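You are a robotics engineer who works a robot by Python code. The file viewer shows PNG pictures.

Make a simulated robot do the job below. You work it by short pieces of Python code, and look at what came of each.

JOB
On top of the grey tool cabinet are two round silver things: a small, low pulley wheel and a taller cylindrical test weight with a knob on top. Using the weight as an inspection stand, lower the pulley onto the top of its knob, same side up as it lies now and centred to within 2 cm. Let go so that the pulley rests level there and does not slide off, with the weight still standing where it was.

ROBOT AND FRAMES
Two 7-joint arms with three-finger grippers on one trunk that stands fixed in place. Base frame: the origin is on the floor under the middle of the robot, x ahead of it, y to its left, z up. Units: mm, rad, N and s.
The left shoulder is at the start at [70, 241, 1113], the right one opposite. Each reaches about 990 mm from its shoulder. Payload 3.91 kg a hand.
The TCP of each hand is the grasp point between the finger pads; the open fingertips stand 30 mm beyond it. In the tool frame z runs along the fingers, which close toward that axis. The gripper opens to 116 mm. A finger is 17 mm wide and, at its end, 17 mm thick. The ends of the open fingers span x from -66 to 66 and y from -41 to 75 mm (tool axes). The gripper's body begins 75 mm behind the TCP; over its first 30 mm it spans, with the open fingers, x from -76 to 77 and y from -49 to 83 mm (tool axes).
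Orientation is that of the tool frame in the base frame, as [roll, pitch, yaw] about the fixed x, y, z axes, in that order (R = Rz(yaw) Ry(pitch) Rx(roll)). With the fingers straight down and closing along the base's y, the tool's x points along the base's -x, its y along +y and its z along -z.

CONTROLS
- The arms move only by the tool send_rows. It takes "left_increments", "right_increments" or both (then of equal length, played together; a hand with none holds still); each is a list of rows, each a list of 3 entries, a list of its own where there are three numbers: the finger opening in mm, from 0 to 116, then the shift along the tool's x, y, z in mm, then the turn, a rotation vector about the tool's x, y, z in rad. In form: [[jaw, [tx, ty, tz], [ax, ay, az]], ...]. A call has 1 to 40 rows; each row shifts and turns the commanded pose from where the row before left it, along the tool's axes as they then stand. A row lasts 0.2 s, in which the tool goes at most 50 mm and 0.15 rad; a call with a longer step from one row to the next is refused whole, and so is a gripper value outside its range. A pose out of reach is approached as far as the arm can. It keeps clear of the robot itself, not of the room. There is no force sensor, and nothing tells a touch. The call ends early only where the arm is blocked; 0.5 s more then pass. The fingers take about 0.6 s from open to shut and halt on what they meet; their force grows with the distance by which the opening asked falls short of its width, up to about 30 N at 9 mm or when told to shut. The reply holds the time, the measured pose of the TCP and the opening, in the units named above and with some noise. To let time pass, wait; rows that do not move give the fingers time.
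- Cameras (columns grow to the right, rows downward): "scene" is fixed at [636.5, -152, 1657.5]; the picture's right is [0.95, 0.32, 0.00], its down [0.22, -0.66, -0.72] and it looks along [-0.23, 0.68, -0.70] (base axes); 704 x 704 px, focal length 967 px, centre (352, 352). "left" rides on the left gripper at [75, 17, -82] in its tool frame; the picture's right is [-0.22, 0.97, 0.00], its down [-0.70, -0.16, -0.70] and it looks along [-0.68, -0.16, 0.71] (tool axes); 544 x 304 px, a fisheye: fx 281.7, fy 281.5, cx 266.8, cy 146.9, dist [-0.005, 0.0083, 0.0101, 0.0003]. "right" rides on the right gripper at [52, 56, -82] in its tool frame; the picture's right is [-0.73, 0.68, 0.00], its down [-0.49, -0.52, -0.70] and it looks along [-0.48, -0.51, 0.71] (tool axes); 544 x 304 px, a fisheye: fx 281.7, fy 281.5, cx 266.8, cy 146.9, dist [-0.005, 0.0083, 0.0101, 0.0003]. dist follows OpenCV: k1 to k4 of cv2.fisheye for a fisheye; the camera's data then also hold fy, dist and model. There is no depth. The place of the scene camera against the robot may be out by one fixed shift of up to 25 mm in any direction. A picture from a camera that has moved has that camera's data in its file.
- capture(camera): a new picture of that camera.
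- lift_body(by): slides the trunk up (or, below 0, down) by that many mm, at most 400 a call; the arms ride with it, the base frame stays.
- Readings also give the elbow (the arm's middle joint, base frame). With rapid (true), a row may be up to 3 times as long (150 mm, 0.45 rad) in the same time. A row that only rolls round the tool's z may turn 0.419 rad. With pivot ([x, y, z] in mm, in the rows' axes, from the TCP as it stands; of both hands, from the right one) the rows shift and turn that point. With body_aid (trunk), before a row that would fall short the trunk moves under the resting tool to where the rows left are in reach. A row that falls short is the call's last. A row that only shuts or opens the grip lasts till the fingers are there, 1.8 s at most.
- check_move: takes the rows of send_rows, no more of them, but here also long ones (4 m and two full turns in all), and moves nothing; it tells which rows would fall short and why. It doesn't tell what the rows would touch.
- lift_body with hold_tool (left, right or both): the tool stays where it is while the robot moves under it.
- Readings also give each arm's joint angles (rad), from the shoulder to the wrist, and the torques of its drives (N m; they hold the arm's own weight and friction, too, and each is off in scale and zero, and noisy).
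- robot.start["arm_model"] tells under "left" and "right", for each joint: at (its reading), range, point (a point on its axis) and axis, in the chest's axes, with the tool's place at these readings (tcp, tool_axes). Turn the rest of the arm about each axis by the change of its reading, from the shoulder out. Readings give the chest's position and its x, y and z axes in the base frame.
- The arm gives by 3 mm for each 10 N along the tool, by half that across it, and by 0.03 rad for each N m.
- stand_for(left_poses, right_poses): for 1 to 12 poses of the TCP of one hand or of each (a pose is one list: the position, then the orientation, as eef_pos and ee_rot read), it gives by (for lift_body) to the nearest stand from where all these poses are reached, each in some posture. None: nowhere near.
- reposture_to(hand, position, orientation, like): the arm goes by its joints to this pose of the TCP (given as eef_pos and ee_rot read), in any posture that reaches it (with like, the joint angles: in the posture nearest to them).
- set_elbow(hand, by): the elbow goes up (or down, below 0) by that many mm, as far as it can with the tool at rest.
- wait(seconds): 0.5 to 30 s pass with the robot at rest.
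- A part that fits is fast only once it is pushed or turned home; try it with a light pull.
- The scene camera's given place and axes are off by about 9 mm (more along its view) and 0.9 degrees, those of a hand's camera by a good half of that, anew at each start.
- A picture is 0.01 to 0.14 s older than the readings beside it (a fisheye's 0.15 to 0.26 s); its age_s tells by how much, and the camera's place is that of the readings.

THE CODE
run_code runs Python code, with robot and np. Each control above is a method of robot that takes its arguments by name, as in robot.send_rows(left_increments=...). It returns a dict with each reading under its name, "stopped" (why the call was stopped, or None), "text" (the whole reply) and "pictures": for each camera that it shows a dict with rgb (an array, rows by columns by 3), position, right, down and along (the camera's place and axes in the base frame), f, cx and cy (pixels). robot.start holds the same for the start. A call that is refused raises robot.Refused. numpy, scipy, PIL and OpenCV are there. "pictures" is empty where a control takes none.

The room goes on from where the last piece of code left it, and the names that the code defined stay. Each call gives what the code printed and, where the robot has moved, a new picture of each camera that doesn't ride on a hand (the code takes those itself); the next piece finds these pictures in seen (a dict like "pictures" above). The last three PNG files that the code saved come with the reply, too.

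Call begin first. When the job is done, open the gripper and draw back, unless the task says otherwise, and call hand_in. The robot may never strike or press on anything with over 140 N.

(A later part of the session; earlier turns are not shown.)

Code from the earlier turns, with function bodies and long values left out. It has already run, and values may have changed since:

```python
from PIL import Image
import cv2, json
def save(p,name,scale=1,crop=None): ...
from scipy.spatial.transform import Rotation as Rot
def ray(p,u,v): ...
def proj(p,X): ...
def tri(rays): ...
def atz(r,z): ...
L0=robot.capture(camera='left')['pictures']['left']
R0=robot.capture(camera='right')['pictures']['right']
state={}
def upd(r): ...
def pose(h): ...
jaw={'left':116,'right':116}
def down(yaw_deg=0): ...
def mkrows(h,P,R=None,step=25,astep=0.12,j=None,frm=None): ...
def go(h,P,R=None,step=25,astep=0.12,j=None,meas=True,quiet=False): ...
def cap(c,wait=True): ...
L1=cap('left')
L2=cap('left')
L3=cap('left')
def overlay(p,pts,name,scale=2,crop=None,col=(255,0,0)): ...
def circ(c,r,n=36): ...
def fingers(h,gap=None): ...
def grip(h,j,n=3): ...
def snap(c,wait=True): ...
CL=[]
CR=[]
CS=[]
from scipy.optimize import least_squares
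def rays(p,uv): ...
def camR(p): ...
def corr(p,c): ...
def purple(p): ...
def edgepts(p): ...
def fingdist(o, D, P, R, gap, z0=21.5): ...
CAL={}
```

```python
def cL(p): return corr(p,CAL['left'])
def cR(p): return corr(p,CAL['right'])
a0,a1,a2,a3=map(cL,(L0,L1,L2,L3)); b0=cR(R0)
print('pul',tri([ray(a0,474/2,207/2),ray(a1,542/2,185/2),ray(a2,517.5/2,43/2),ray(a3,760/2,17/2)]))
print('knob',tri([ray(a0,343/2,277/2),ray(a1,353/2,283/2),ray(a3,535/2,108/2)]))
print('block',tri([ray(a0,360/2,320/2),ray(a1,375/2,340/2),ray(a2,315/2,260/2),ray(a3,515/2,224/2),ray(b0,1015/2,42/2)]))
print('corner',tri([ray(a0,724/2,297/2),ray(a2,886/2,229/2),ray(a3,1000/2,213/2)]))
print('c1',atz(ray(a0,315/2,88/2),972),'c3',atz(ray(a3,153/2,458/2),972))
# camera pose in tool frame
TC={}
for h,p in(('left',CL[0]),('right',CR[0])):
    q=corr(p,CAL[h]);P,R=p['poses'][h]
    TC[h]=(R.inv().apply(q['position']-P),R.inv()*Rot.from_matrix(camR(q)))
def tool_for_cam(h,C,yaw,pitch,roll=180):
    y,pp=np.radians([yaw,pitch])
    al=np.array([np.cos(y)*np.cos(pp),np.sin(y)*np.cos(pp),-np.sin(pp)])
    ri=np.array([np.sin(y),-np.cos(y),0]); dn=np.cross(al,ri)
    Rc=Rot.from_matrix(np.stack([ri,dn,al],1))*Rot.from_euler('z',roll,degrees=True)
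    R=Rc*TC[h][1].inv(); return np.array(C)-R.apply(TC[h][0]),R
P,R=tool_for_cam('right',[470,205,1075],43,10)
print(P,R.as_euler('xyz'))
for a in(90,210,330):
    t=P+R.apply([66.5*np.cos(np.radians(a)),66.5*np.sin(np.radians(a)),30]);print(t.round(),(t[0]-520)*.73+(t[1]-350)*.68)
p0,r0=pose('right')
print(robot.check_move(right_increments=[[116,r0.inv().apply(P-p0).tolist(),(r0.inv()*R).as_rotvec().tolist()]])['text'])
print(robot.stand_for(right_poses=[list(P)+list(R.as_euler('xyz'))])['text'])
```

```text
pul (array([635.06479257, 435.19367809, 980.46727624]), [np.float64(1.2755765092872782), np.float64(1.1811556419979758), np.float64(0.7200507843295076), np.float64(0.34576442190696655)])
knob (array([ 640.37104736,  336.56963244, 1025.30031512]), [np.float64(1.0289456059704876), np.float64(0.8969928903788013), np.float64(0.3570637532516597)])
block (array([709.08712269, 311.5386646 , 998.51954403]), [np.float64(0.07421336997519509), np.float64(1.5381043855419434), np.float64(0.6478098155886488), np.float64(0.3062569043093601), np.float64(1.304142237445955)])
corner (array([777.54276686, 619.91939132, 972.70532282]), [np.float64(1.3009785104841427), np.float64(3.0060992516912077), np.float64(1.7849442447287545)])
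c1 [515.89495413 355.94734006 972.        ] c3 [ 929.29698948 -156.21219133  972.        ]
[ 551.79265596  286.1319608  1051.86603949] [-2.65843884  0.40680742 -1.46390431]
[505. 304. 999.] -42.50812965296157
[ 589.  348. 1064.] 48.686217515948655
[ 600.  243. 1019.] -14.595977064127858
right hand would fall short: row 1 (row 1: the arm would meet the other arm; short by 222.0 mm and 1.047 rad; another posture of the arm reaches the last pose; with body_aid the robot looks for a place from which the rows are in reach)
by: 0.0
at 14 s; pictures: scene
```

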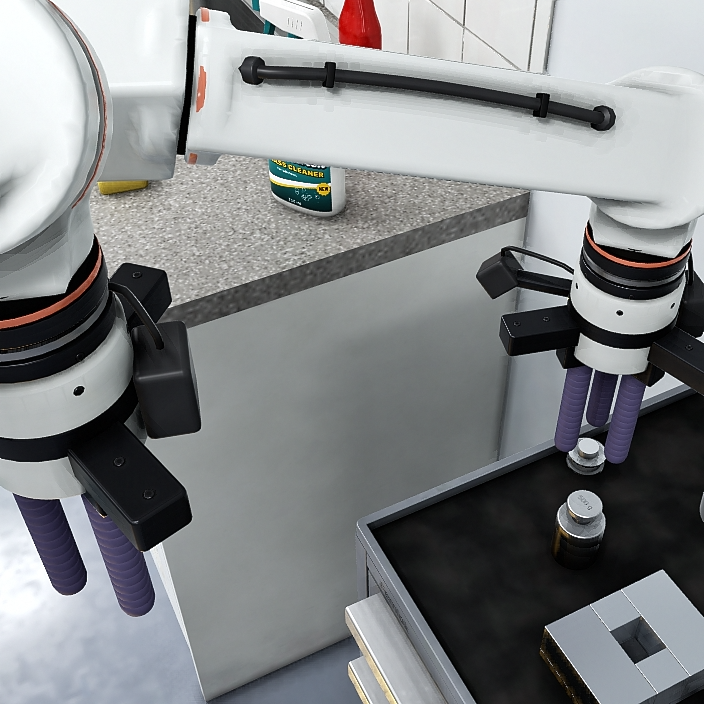

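```python
go('left',[610,440,1120],down(0),j=80)
P,R=tool_for_cam('right',[455,105,1065],54,8)
print(P,R.as_euler('xyz'))
for a in(90,210,330):
    t=P+R.apply([66.5*np.cos(np.radians(a)),66.5*np.sin(np.radians(a)),30]);print(t.round(),(t[0]-516)*.777+(t[1]-356)*.628)
rows,_=mkrows('right',P,R,frm=pose('right'),j=116)
print(len(rows),robot.check_move(right_increments=rows)['text'])
```

```text
left [611.2, 442.5, 1116.5] [-3.141, 0.004, -3.139] gap 80.2 t 15.8
[ 520.24251159  200.84453341 1045.8988519 ] [-2.62775444  0.42758187 -1.25948337]
[472. 211. 992.] -125.59821001832879
[ 545.  268. 1061.] -33.094552411604425
[ 577.  168. 1013.] -70.80702215327216
16 right hand would fall short: row 10, 11, 12, 13, 14, 15, 16 (row 10: joint 7 at its end (1 is at the shoulder); short by 17.0 mm and 0.105 rad; another posture of the arm reaches the last pose; with body_aid the robot looks for a place from which the rows are in reach)
at 16 s; pictures: scene
```

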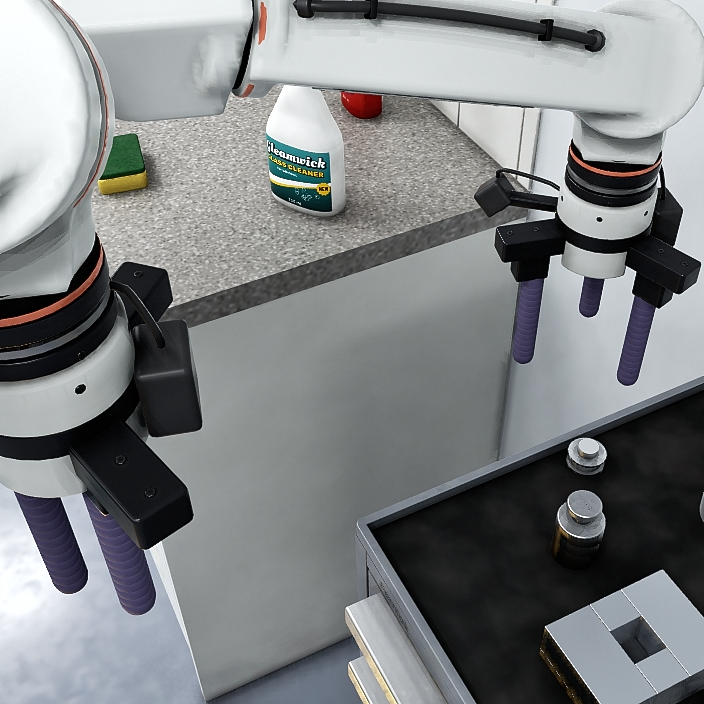

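```python
rows=[[116,[0,0,0],[0,0,np.radians(259)/16]]]*16
print(robot.check_move(right_increments=rows)['text'])
r=upd(robot.send_rows(right_increments=rows)); jaw['right']=116
print(r['text'])
rows,_=mkrows('right',P,R,frm=pose('right'),j=116)
print(len(rows),robot.check_move(right_increments=rows)['text'])
```

```text
every row is in reach
time: 19.3
left_eef_pos: [609.7, 442.3, 1116.7]
left_ee_rot: [-3.141, 0.004, -3.139]
left_finger_gap: 80.2
left_joint angles: [2.602, -0.08, -0.611, 1.431, 0.831, -1.55, -0.155]
left_joint torques: [20.46, -3.63, -0.67, -12.81, -0.11, 0.11, 0.22]
left_elbow: [283.1, 229.9, 1415.5]
right_eef_pos: [430.5, 44.2, 1277.2]
right_ee_rot: [-3.14, -0.003, -1.383]
right_finger_gap: 115.9
right_joint angles: [2.908, 0.11, 0.918, 1.501, 2.264, 1.922, 1.658]
right_joint torques: [13.84, 7.95, 2.3, -11.81, -0.25, -0.11, -0.19]
right_elbow: [173.1, -255.3, 1469.8]
right joints allow a turn about the tool's z of: [1.396, -4.712]
trunk travel left (down, up): [-650.0, 190.0]
chest position: [4.2, 1.8, 1111.8]
chest axes: [[1.0, 0.0, -0.0032], [0.0, 1.0, -0.0011], [0.0032, 0.0011, 1.0]]
12 every row is in reach
at 19 s; pictures: scene
```

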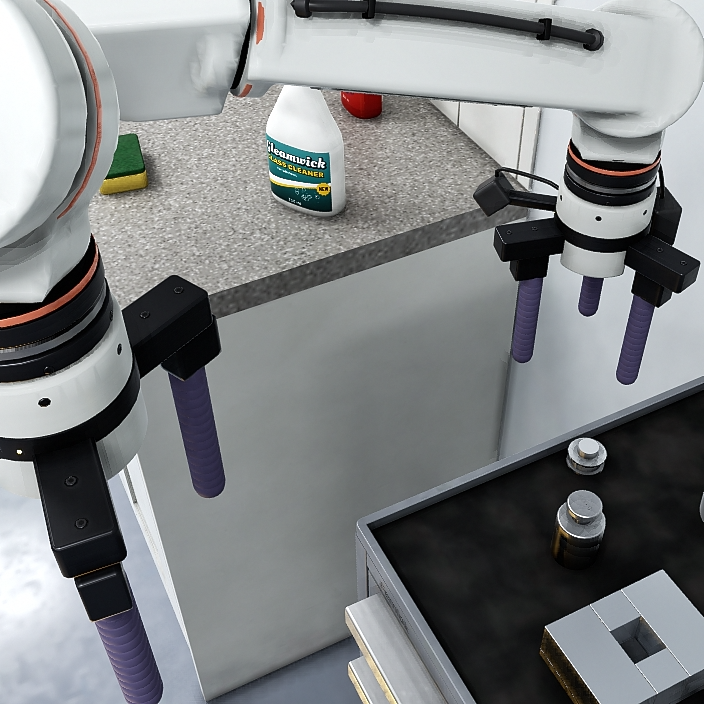

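```python
go('right',P,R,j=116)
R1=snap('right'); save(R1,'r1.png',2)
print(state['right_elbow'],state['right_joint angles'])
```

```text
right [518.8, 202.4, 1045.9] [-2.629, 0.429, -1.257] gap 115.9 t 22.3
[274.2, -212.0, 1423.2] [2.609, -0.014, 0.904, 1.868, 2.218, 0.393, 2.676]
at 23 s; pictures: scene, r1.png
```

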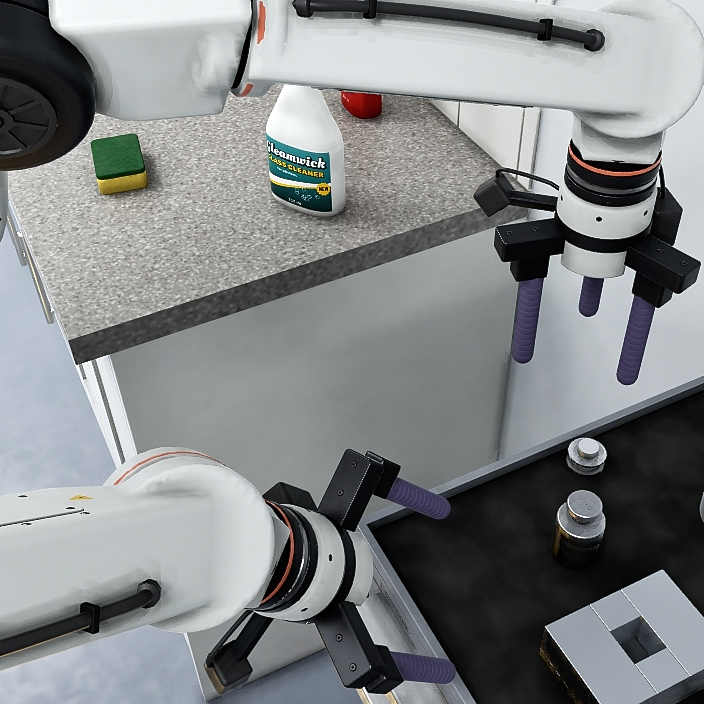

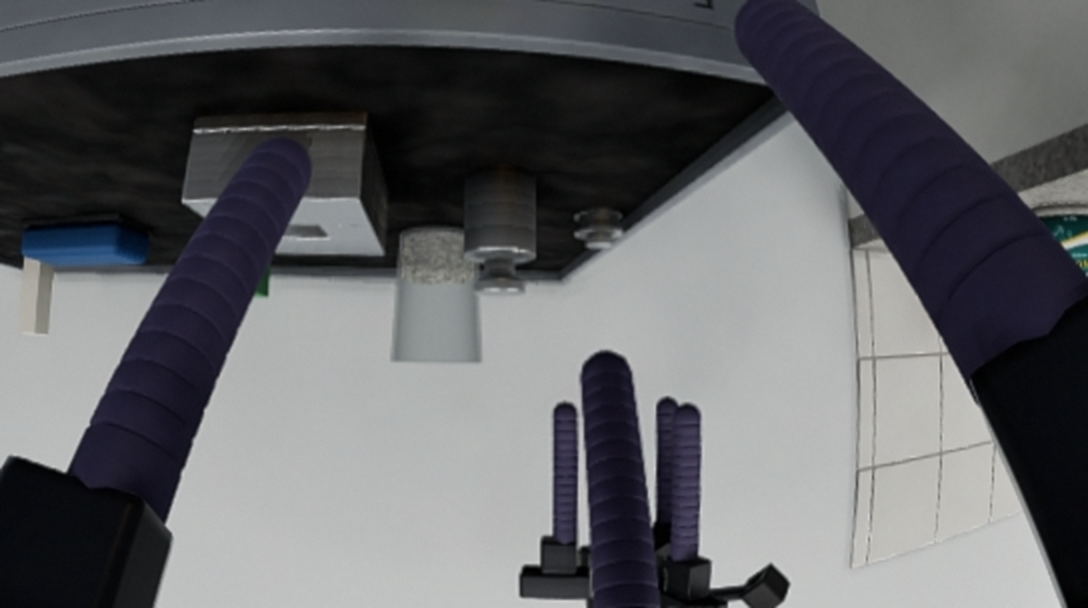

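```python
def avg(c,n=5):
    ps=[snap(c,False) for i in range(n)]
    p=dict(ps[0]); p['rgb']=np.mean([q['rgb'].astype(float) for q in ps],0).round().astype(np.uint8)
    for k in('position','right','down','along'): p[k]=np.mean([q[k] for q in ps],0)
    return p
R1=avg('right');b1=cR(R1)
def zoom(p,crop,scale,name,rot=False,gamma=1,pts=(),col=(255,0,0)):
    q=dict(p); q['rgb']=(255*(p['rgb']/255.)**gamma).astype(np.uint8)
    im=overlay(q,pts,name,scale,crop,col)
    if rot: im=im[::-1,::-1]
    Image.fromarray(im).save(name); return im
zoom(b1,(220,70,330,160),10,'z.png',gamma=0.6)
L4=avg('left');a4=cL(L4); save(L4,'l4.png',2)
zoom(b1,(240,170,400,304),6,'z2.png',pts=fingers('left'))
print('pul',tri([ray(a1,542/2,185/2),ray(a2,517.5/2,43/2),ray(a3,760/2,17/2),ray(b1,598/2,245/2)]))
print('knob',tri([ray(a1,353/2,283/2),ray(a3,535/2,108/2),ray(b1,500/2,289/2)]))
```

```text
pul (array([636.78467011, 434.85166988, 979.39804052]), [np.float64(0.7736554346717809), np.float64(1.2129092388722156), np.float64(1.6285182988520004), np.float64(2.499178724327744)])
knob (array([ 643.30990543,  334.76511834, 1021.57577372]), [np.float64(1.3719728624771466), np.float64(1.7482988802591488), np.float64(0.7872771128482212)])
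at 23 s; pictures: z.png, l4.png, z2.png
```

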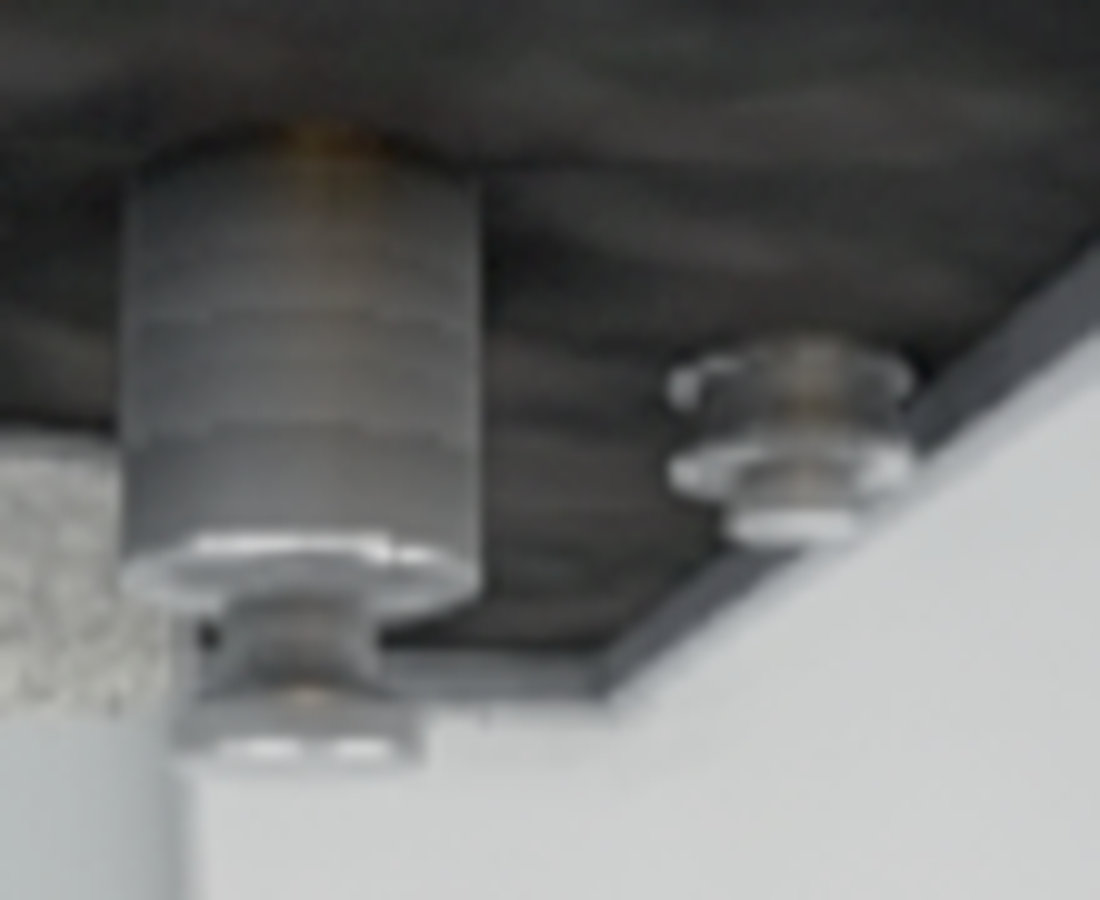

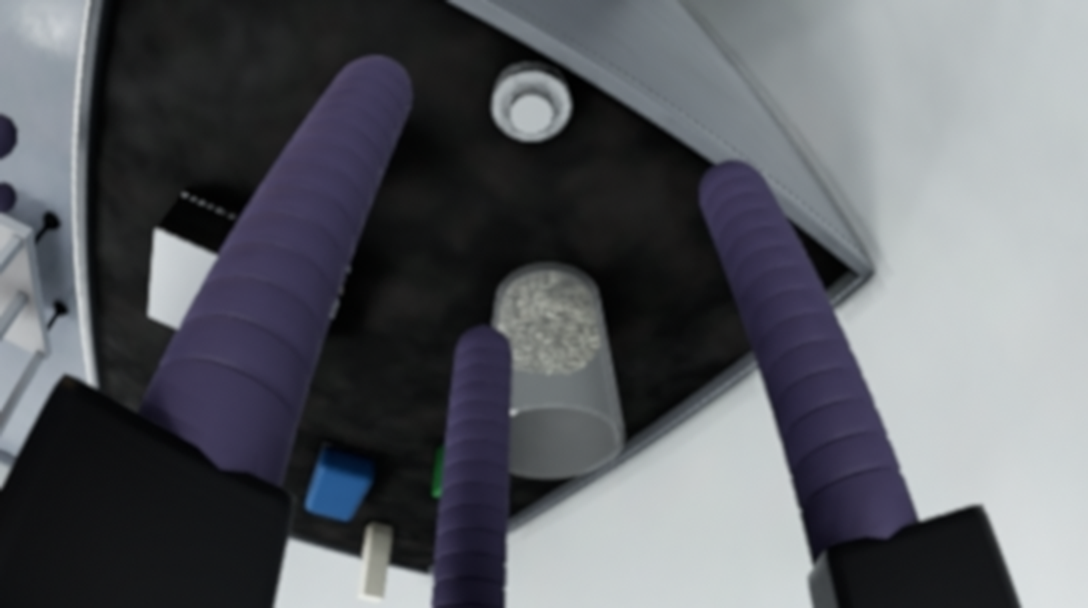

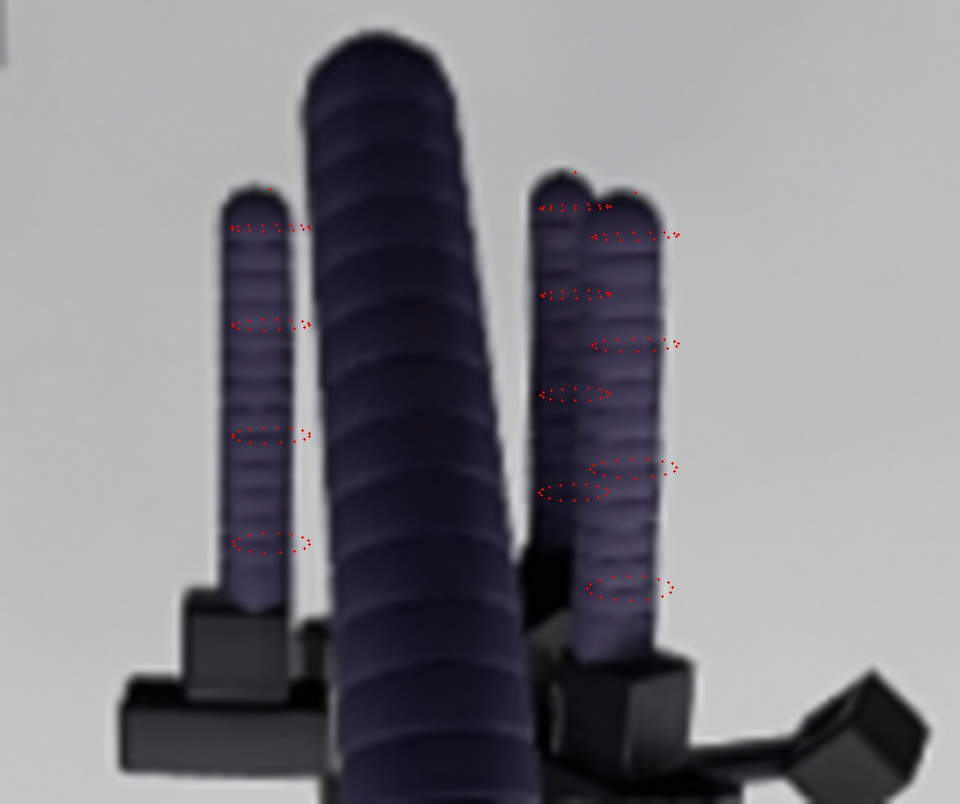

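```python
def fit_to_left(plist,c0,sig,boxes=None):
    E=[edgepts(p) for p in plist]
    if boxes: E=[e[(e[:,0]>b[0])&(e[:,0]<b[2])&(e[:,1]>b[1])&(e[:,1]<b[3])] for e,b in zip(E,boxes)]
    Ds=[rays(p,e) for p,e in zip(plist,E)]
    def res(x):
        out=[]
        for p,D in zip(plist,Ds):
            q=corr(p,x); P,R=p['poses']['left']
            d,z,t=fingdist(q['position'],D@camR(q).T,P,R,p['gaps']['left'])
            out.append((d-8.5)/t*p['f']*(z>-55))
        return np.concatenate(out+[(x-prior)/sig])
    prior=np.array(c0,float);x=prior.copy()
    for fs in(3,1,0.5):
        x=least_squares(res,x,loss='cauchy',f_scale=fs,x_scale=[1,1,1,.01,.01,.01]).x
    print(x.round(4),np.median(abs(res(x))),sum(map(len,E)))
    return x
cr1=fit_to_left([R1],CAL['right'],np.array([.5,.5,.5,.01,.01,.002]),[(270,190,360,270)])
b1=corr(R1,cr1)
S4=avg('scene')
# scene first guess from the knob and hub
X=np.array([[636,435,980],[641,336,1023.]]);uv=np.array([[520+344/5,410+179/5],[520+323/5,410+467/5]])
c=least_squares(lambda x:np.r_[(proj(corr(S4,x),X)-uv).ravel(),x[:3]/20,x[3:]/0.015],np.zeros(6)).x
print(c)
cs=fit_to_left([S4]+CS,c,np.array([20,20,20,.02,.02,.02]),[(470,250,704,520)]*5)
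s4=corr(S4,cs)
print('pul',tri([ray(a1,542/2,185/2),ray(a2,517.5/2,43/2),ray(a3,760/2,17/2),ray(a4,531/2,113/2),ray(b1,299.2,122.6),ray(s4,*uv[0])]))
print('knob',tri([ray(a1,353/2,283/2),ray(a3,535/2,108/2),ray(b1,250,145.5),ray(s4,*uv[1])]))
print('pul',tri([ray(b1,299.2,122.6),ray(s4,*uv[0])]))
print('knob',tri([ray(b1,250,145.5),ray(s4,*uv[1])]))
```

```text
[-5.4587e+00 -9.2450e-01 -6.5943e+00 -5.9400e-02  4.7000e-03  2.3000e-03] 0.2706020818030394 206
[-1.88469577e+01  9.01299627e+00  3.63186243e+00 -4.24015915e-03
 -6.37353800e-03  3.16892349e-03]
[-9.10200e+00  1.02618e+01 -1.95510e+00  2.90000e-03 -1.59000e-02
  1.99000e-02] 0.22978362974154254 1125
pul (array([632.6636623 , 433.99257556, 992.73420953]), [np.float64(4.094213395130471), np.float64(3.1430380291406523), np.float64(2.947757124680087), np.float64(3.862997325016148), np.float64(10.365871478211332), np.float64(7.3038766076020085)])
knob (array([ 639.90685549,  335.57003617, 1032.42904368]), [np.float64(4.532972562797775), np.float64(2.8534496282818678), np.float64(7.379244274191992), np.float64(4.863333798834802)])
pul (array([ 633.16045535,  419.98525752, 1002.81211983]), [np.float64(3.986038500903995), np.float64(3.9860385009041908)])
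knob (array([ 639.63720534,  327.68769679, 1038.69761801]), [np.float64(2.997096780720304), np.float64(2.997096780720242)])
at 23 s; pictures: none, as the robot has not moved
```

```python
zoom(S4,(490,270,680,400),5,'z.png')
zoom(S4,(540,425,630,575),7,'z2.png',gamma=0.6)
zoom(L4,(235,20,300,80),12,'z3.png',gamma=0.7)
```

```text
at 23 s; pictures: z.png, z2.png, z3.png
```

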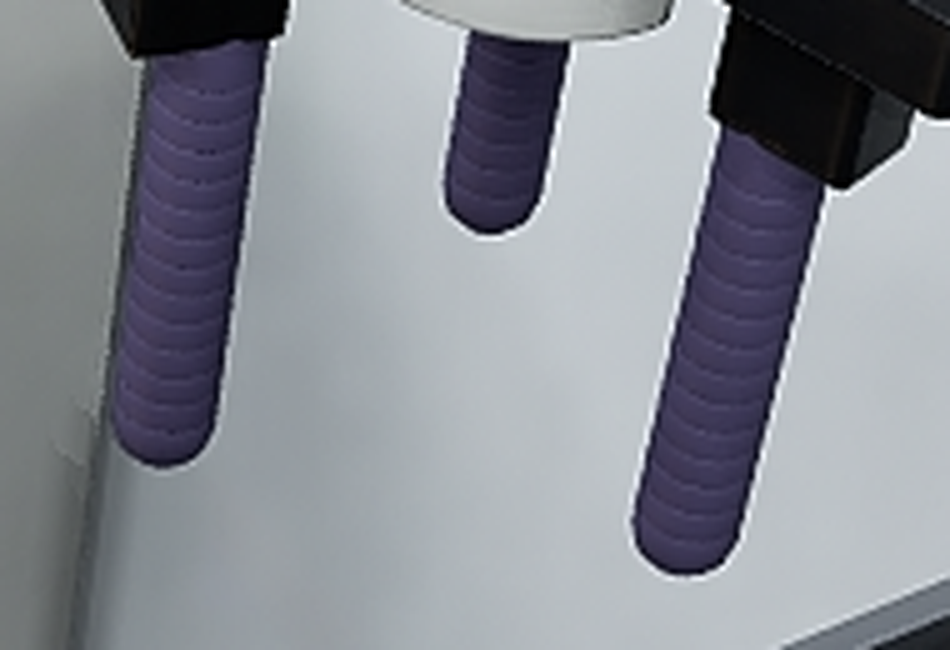

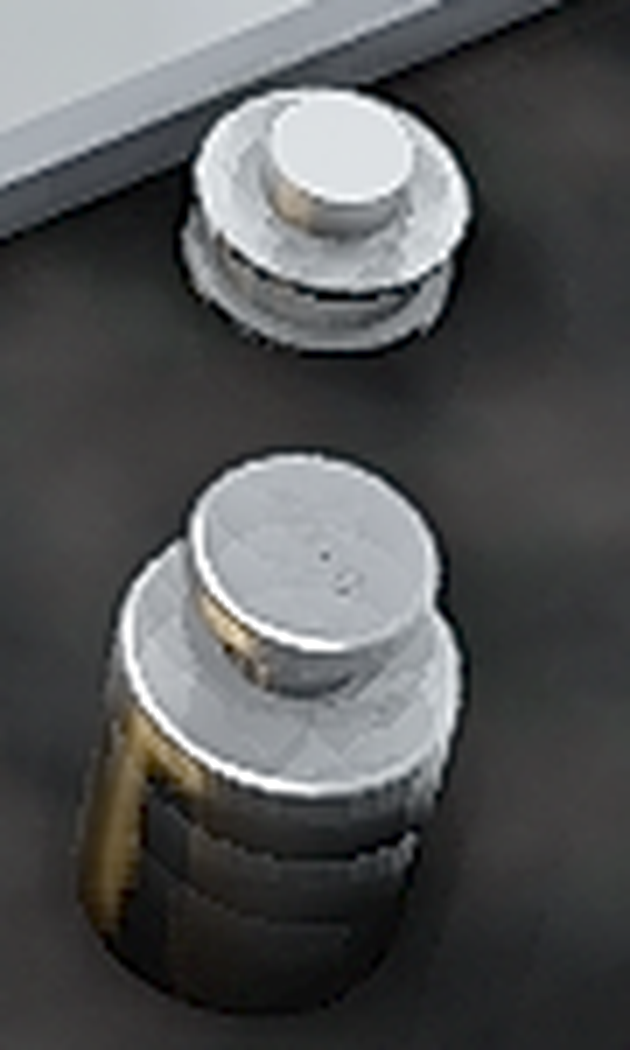

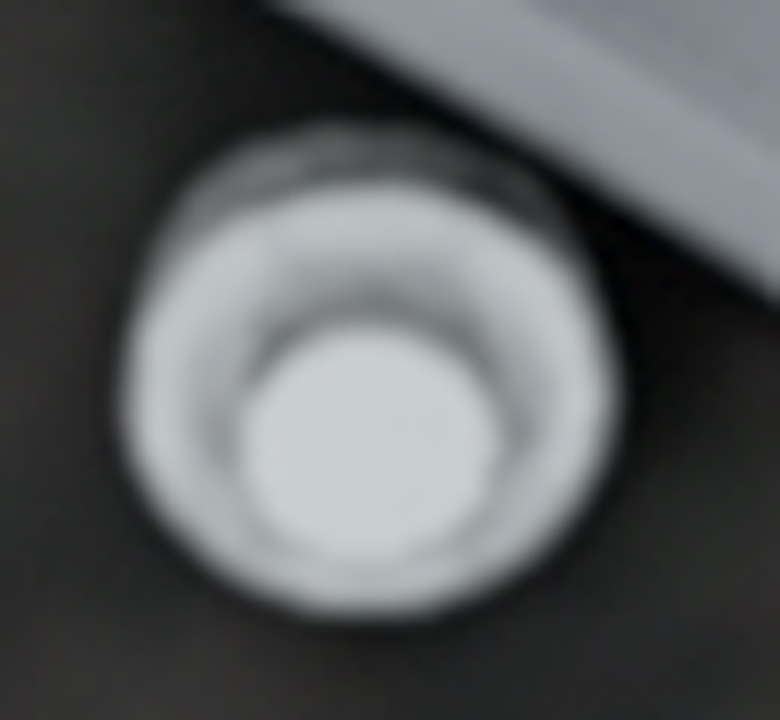

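```python
def tip(p,a,z=21.5,h='left'):
    P,R=p['poses'][h]; g=p['gaps'][h]/2+8.5
    return P+R.apply([g*np.cos(np.radians(a)),g*np.sin(np.radians(a)),z])
obs=[(L0,'L',0,(237,103.5)),(L1,'L',0,(271,92.5)),(L2,'L',0,(258.75,21.5)),(L3,'L',0,(380,8.5)),(L4,'L',0,(235+368/12,20+443/12)),(R1,'R',0,(299.2,122.6)),(S4,'S',0,(540+342/7,425+151/7)),
(L0,'L',1,(171.5,138.5)),(L1,'L',1,(176.5,141.5)),(L3,'L',1,(267.5,54)),(R1,'R',1,(250,145.5)),(S4,'S',1,(540+313/7,425+551/7)),
(L0,'L',2,(180,160)),(L1,'L',2,(187.5,170)),(L2,'L',2,(157.5,130)),(L3,'L',2,(257.5,112)),(S4,'S',2,(663,570)),(R1,'R',2,(192.5,127.5)),
(L0,'L',3,(120.5,135)),(L1,'L',3,(107,136)),(L3,'L',3,(150.5,60.5)),(L4,'L',3,(77,114)),(S4,'S',3,(544.5,627)),(R1,'R',3,(180,98.5))]
fobs=[(S4,'S',tip(S4,330),(522.8,353.4)),(S4,'S',tip(S4,90),(588.4,307.2)),(S4,'S',tip(S4,210),(627.4,374.4)),
(R1,'R',tip(R1,210,30),(282.5,201)),(R1,'R',tip(R1,90,30),(333.7,198.5)),(R1,'R',tip(R1,330,30),(344,201.7))]
def bres(x):
    cc={'L':x[:6],'R':x[6:12],'S':x[12:18]}; X=x[18:].reshape(-1,3); out=[]
    for p,k,i,uv in obs: out.append((proj(corr(p,cc[k]),X[i])[0]-uv)/0.7)
    for p,k,Q,uv in fobs: out.append((proj(corr(p,cc[k]),Q)[0]-uv)/0.4)
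    out+= [(x[:6]-CAL['left'])/[.7,.7,.7,.004,.004,.004],(x[6:12]-CAL['right'])/[2,2,2,.006,.006,.006],x[12:18]/[15,15,15,.015,.015,.015]]
    return np.concatenate(out)
x0=np.r_[CAL['left'],CAL['right'],c,636,435,980,641,336,1023,709,311,998,635,240,998]
s=least_squares(bres,x0,loss='soft_l1',x_scale='jac');x=s.x
np.set_printoptions(suppress=True,linewidth=150)
print(x[:18].reshape(3,6).round(4),'\n',x[18:].reshape(-1,3).round(1)); print(bres(x).round(1))
CC={'left':x[:6],'right':x[6:12],'scene':x[12:18]}
HUB,KNOB=x[18:21],x[21:24]
def C_(p): return corr(p,CC[p['cam']])
b1=C_(R1);s4=C_(S4)
def zat(p,u,v,xy):
    o,d=ray(p,u,v); t=((np.array(xy[:2])-o[:2])@d[:2])/(d[:2]@d[:2]); return o+t*d
print('low flange',zat(b1,299,107.8,HUB),'up flange',zat(b1,299.3,117,HUB),'wbase',zat(b1,250.3,88,KNOB))
print('scene: low flange',zat(s4,540+317/7,425+250/7,HUB),'up',zat(s4,540+333/7,425+190/7,HUB))
def pmodel(xy,z0): return list(circ([*xy[:2],z0],17.3,24))+list(circ([*xy[:2],z0+14.5],17.3,24))+list(circ([*xy[:2],z0+22],9,12))
def wmodel(xy,z0,zt): return list(circ([*xy[:2],z0],19.2,24))+list(circ([*xy[:2],zt],14,24))
pts=pmodel(HUB,HUB[2]-22)+wmodel(KNOB,HUB[2]-22,KNOB[2])
zoom(b1,(220,70,330,160),10,'z.png',gamma=0.6,pts=pts)
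zoom(s4,(540,425,630,575),7,'z2.png',gamma=0.6,pts=pts)
```

```text
[[-0.4417 -1.433  -4.2852  0.0041  0.0012  0.0017]
 [-3.9746  0.5758 -4.9816 -0.0007  0.0026  0.0003]
 [-6.3535 14.3831  0.5589  0.0073 -0.0186  0.0161]] 
 [[ 636.4  436.4  980.6]
 [ 642.3  337.1 1023.6]
 [ 710.3  312.6  998.2]
 [ 632.4  234.9  998.3]]
[ 0.   1.6  1.4 -0.7 -0.4  0.3  0.1  0.5 -0.5 -0.5  0.5 -0.1 -0.   0.1 -0.4  0.9  1.3 -1.1 -0.3  0.2  0.3  0.6 -0.1  0.3 -0.4  0.2  0.7 -1.4 -0.6
  0.3  0.1  0.5 -0.1 -0.5 -0.3 -0.8 -0.1  0.2  0.5 -1.2 -3.1  1.   1.7 -1.4  0.   0.   0.   0.6  0.1 -0.2 -0.2 -0.3  0.1  0.6  0.3  0.1  0.2 -0.1
 -0.7 -0.2 -0.1  0.   0.9 -0.3  1.   0.6  0.5  0.7  0.7  0.2  0.9 -0.3 -0.4  1.   0.   0.5 -1.2  1.1]
low flange [636.50040026 436.29446059 959.6759248 ] up flange [636.46153099 436.31566465 972.80280963] wbase [642.67523461 336.76917754 958.61579053]
scene: low flange [635.96630329 436.36698313 960.87402386] up [636.29721961 436.36569952 973.00393444]
at 23 s; pictures: z.png, z2.png
```

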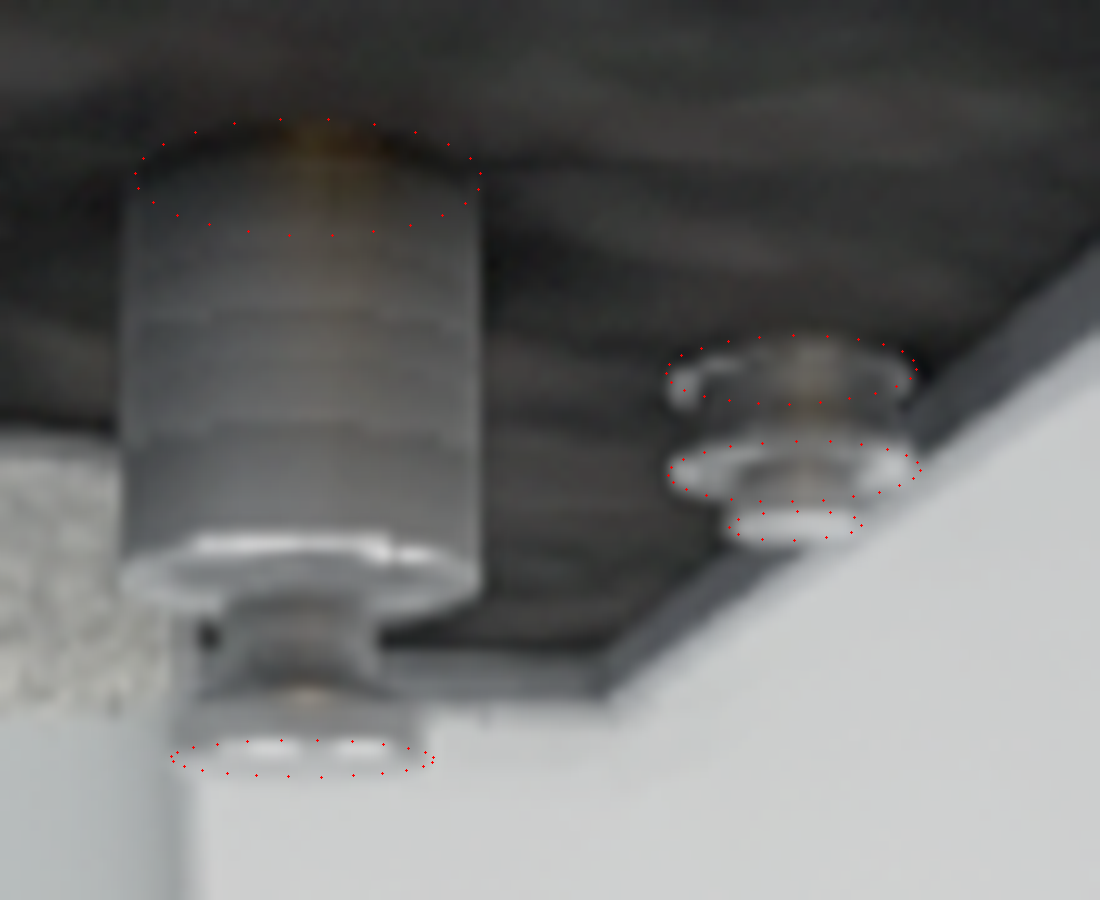

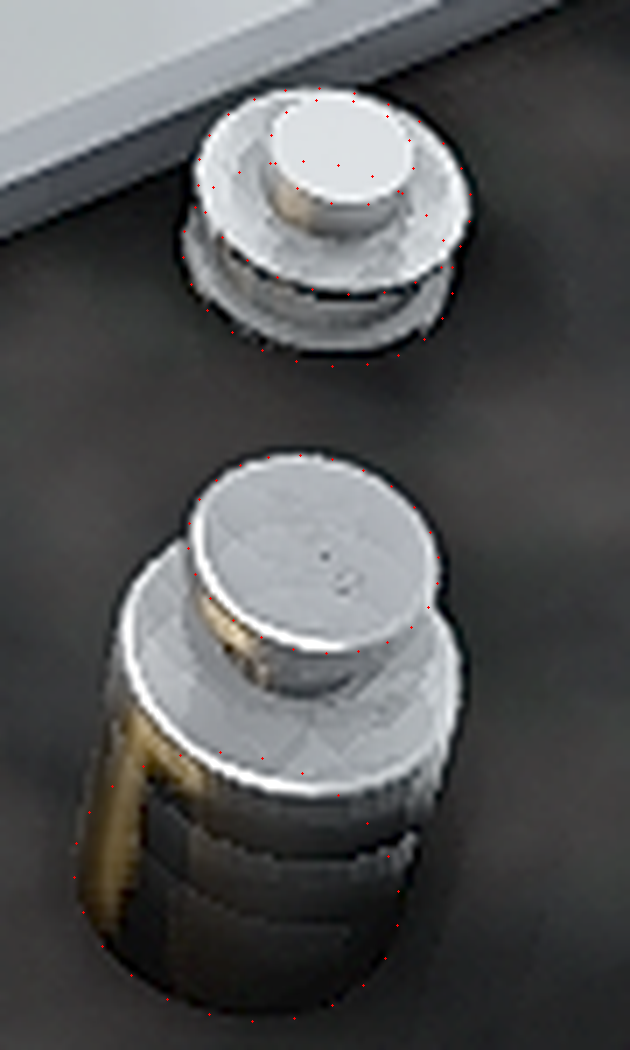

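```python
a4=C_(L4)
A=atz(ray(a4,235+270/12,20),972);B=atz(ray(a4,235+780/12,20+305/12),972)
t=(B-A)/np.linalg.norm(B-A); n=np.array([-t[1],t[0],0]); print(A,B,n,'dist',(A-HUB)@n)
A=atz(ray(s4,540,425+243/7),959);B=atz(ray(s4,540+560/7,425),959)
t=(B-A)/np.linalg.norm(B-A); n=np.array([-t[1],t[0],0]); print(A,B,n,'dist',(A-HUB)@n)
def settle(h,P,R,tol=0.7,n=3):
    for i in range(n):
        p,r=pose(h)
        if np.linalg.norm(p-P)<tol and (r.inv()*R).magnitude()<0.005: break
        go(h,P,R,quiet=True); upd(robot.wait(seconds=0.5))
    p,r=pose(h); print(h,p,'rot err',(r*R.inv()).as_rotvec().round(4),'gap',state[h+'_finger_gap'],'t',state['time'])
RG=down(-15)
go('left',[HUB[0],HUB[1],1060],RG,j=54,step=15)
upd(robot.wait(seconds=0.5))
settle('left',np.array([HUB[0],HUB[1],1040]),RG)
L5=avg('left');R5=avg('right');S5=avg('scene')
pm=pmodel(HUB,958.8)
zoom(C_(L5),(150,0,400,200),4,'z.png',pts=pm+fingers('left'))
zoom(C_(R5),(220,70,360,200),7,'z2.png',pts=pm+fingers('left'),rot=True,gamma=.7)
```

```text
[604.85317189 436.90721728 972.        ] [636.05660506 467.61077241 972.        ] [-0.70137427  0.71279319  0.        ] dist 22.491555788626474
[596.57655531 426.71443059 959.        ] [660.10331113 491.41262854 959.        ] [-0.71353702  0.70061753  0.        ] dist 21.632720975624565
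left [636.2, 436.0, 1063.3] [-3.14, 0.001, 2.878] gap 54.1 t 24.3
left [ 636.7  435.8 1037.6] rot err [-0.0003  0.0011  0.0002] gap 54.1 t 28.3
at 28 s; pictures: scene, z.png, z2.png
```

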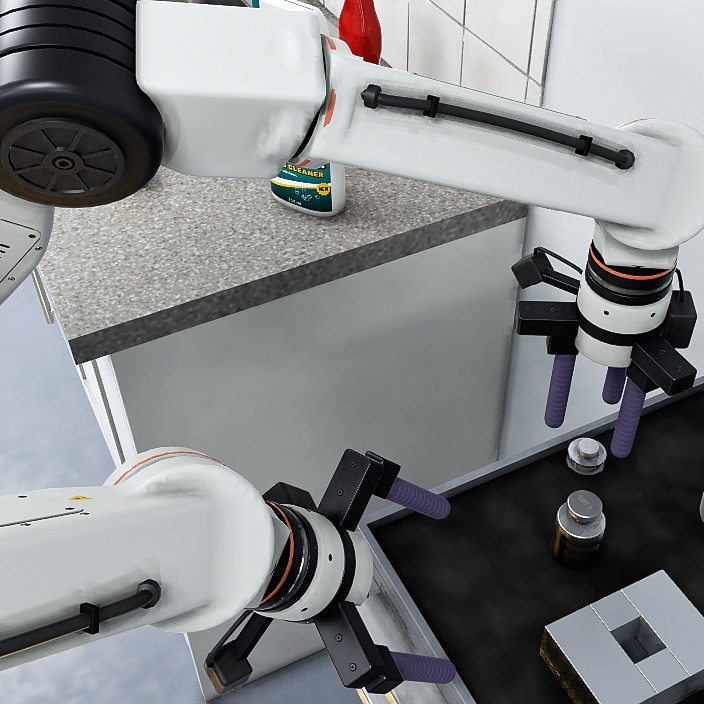

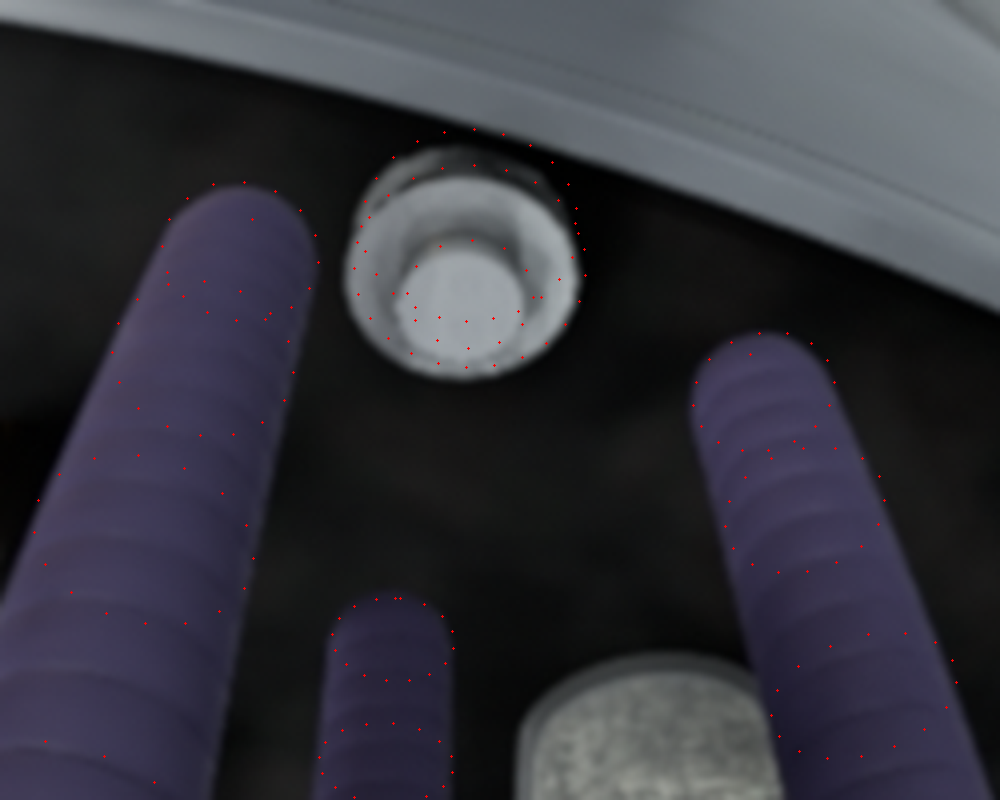

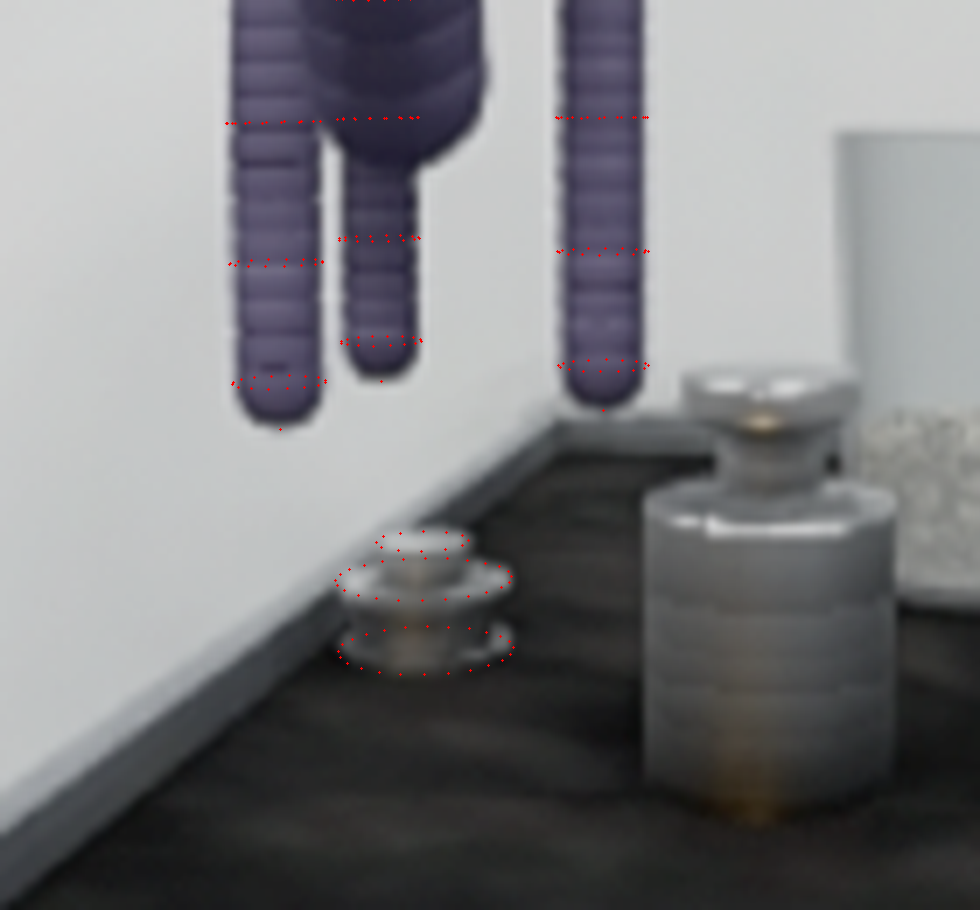

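```python
def nudge(h,d,j=None,step=6,w=0.5,rot=None,quiet=False):
    p,r=pose(h)
    R=r if rot is None else Rot.from_rotvec(rot)*r
    go(h,p+np.array(d,float),R,step=step,j=j,quiet=True)
    if w: upd(robot.wait(seconds=w))
    q,r2=pose(h)
    if not quiet: print('asked',np.round(d,1),'moved',(q-p).round(1),'now',q,'rot err',(r2*RG.inv()).as_rotvec().round(4),'gap',state[h+'_finger_gap'],'tq',state[h+'_joint torques'])
nudge('left',[0,0,-20],j=50)
L6=avg('left');R6=avg('right');S6=avg('scene')
zoom(corr(L6,CAL['left']),(170,0,370,180),5,'z.png',pts=pm+fingers('left'))
zoom(C_(R6),(260,90,340,170),11,'z2.png',pts=pm+fingers('left'),rot=True,gamma=.7)
zoom(C_(S6),(530,370,650,500),7,'z3.png',pts=pm+fingers('left'),gamma=.7)
```

```text
asked [  0   0 -20] moved [  0.4   2.3 -19.2] now [ 637.1  438.1 1018.4] rot err [ 0.0022 -0.0058 -0.0018] gap 49.9 tq [22.99, -4.21, -1.53, -12.62, -0.13, 0.09, 0.25]
at 30 s; pictures: scene, z.png, z2.png, z3.png
```

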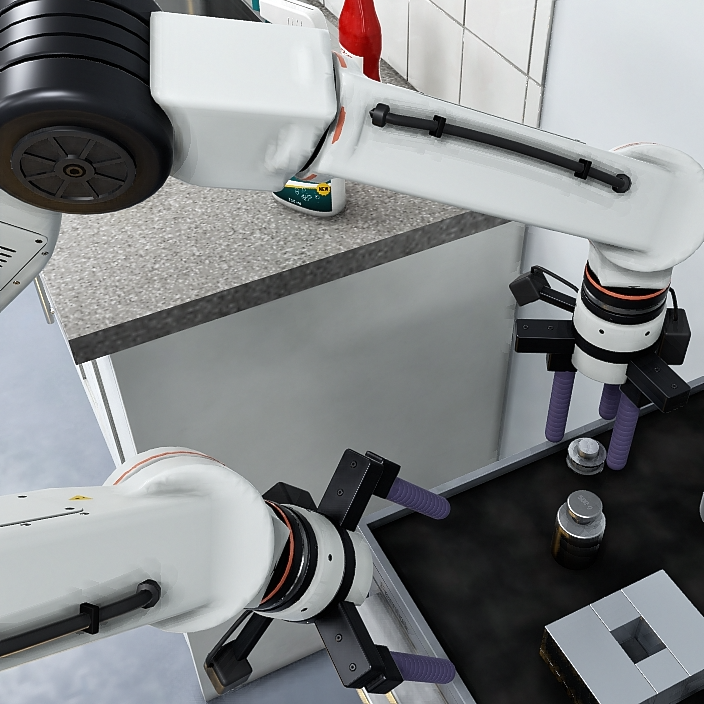

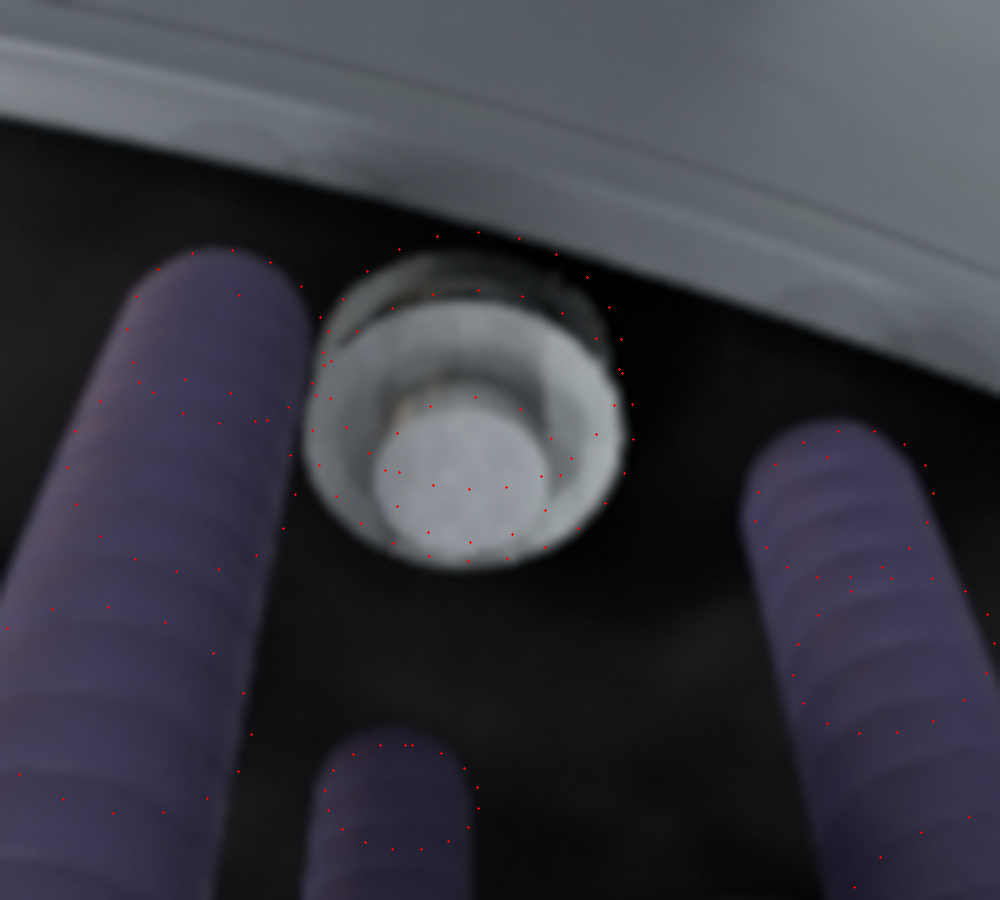

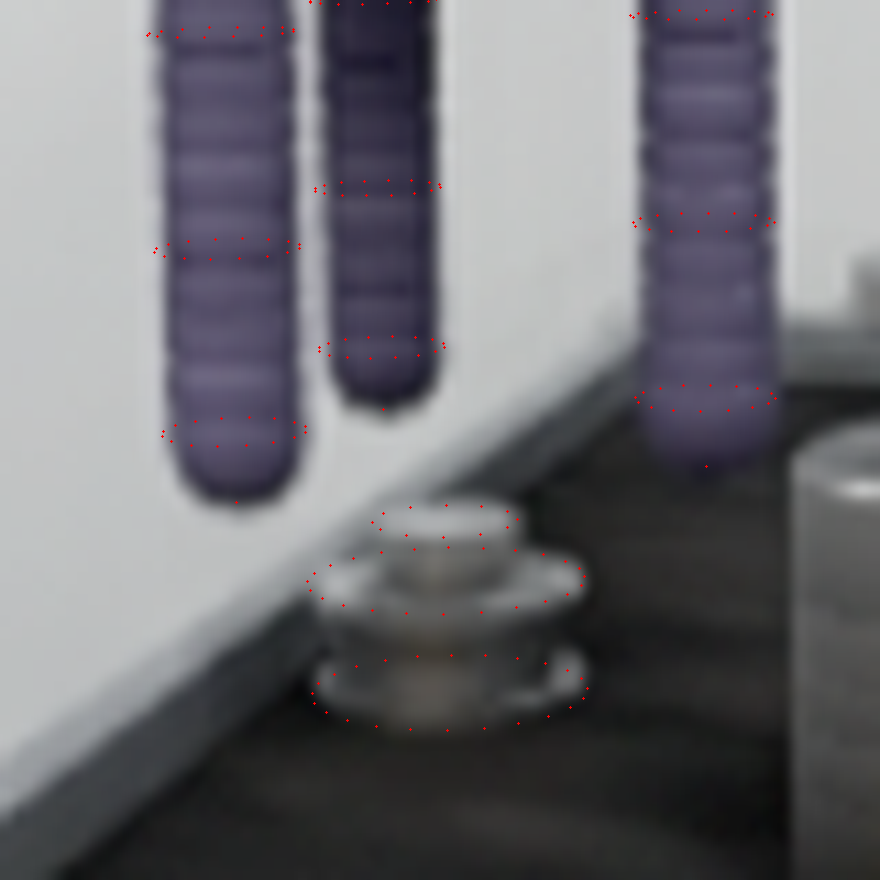

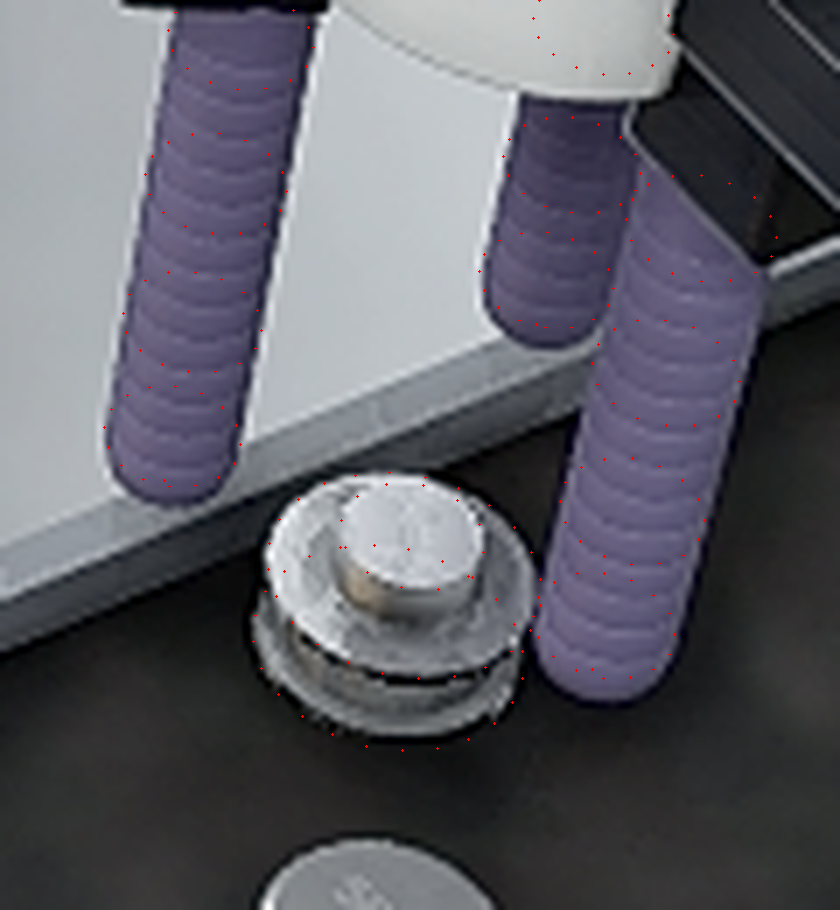

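```python
a6=corr(L6,CAL['left']); s6=C_(S6)
print('hub by left',atz(ray(a6,170+463/5,482/5),980.6),'flange',atz(ray(a6,170+466/5,434/5),973.3))
nrm=np.array([-1,1,0])/2**.5
for z in(968,970,972,974):
    l=[(atz(ray(a6,170+u/5,v/5),z)-HUB)@nrm for u,v in((0,112),(500,232),(1000,395))]
    s_=[(atz(ray(s6,530+u/7,370+v/7),z)-HUB)@nrm for u,v in((0,601),(450,415),(840,262))]
    print(z,np.round(l,1),np.round(s_,1))
print([(atz(ray(s6,530+u/7,370+v/7),959.5)-HUB)@nrm for u,v in((0,655),(500,448),(840,305))])
PC=np.array([636.6,435.8,0])
p,_=pose('left'); tgt=PC-8*nrm
nudge('left',[tgt[0]-p[0],tgt[1]-p[1],-4])
print('target',tgt)
```

```text
hub by left [637.12966735 434.85465495 980.6       ] flange [636.0843942  435.70161471 973.3       ]
968 [21.8 21.3 21.1] [23.4 22.9 21.3]
970 [22.6 22.2 21.9] [22.1 21.6 20. ]
972 [23.5 23.  22.8] [20.8 20.3 18.7]
974 [24.3 23.8 23.6] [19.5 19.  17.4]
[np.float64(21.365827430218257), np.float64(20.67264451471106), np.float64(20.508430207337877)]
asked [ 5.2 -8.  -4. ] moved [ 4.5 -7.5 -5.2] now [ 641.6  430.6 1013.2] rot err [ 0.0022 -0.0058 -0.0018] gap 49.9 tq [23.37, -3.03, -1.6, -12.1, -0.06, -0.01, 0.2]
target [642.25685425 430.14314575   0.        ]
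at 31 s; pictures: scene
```

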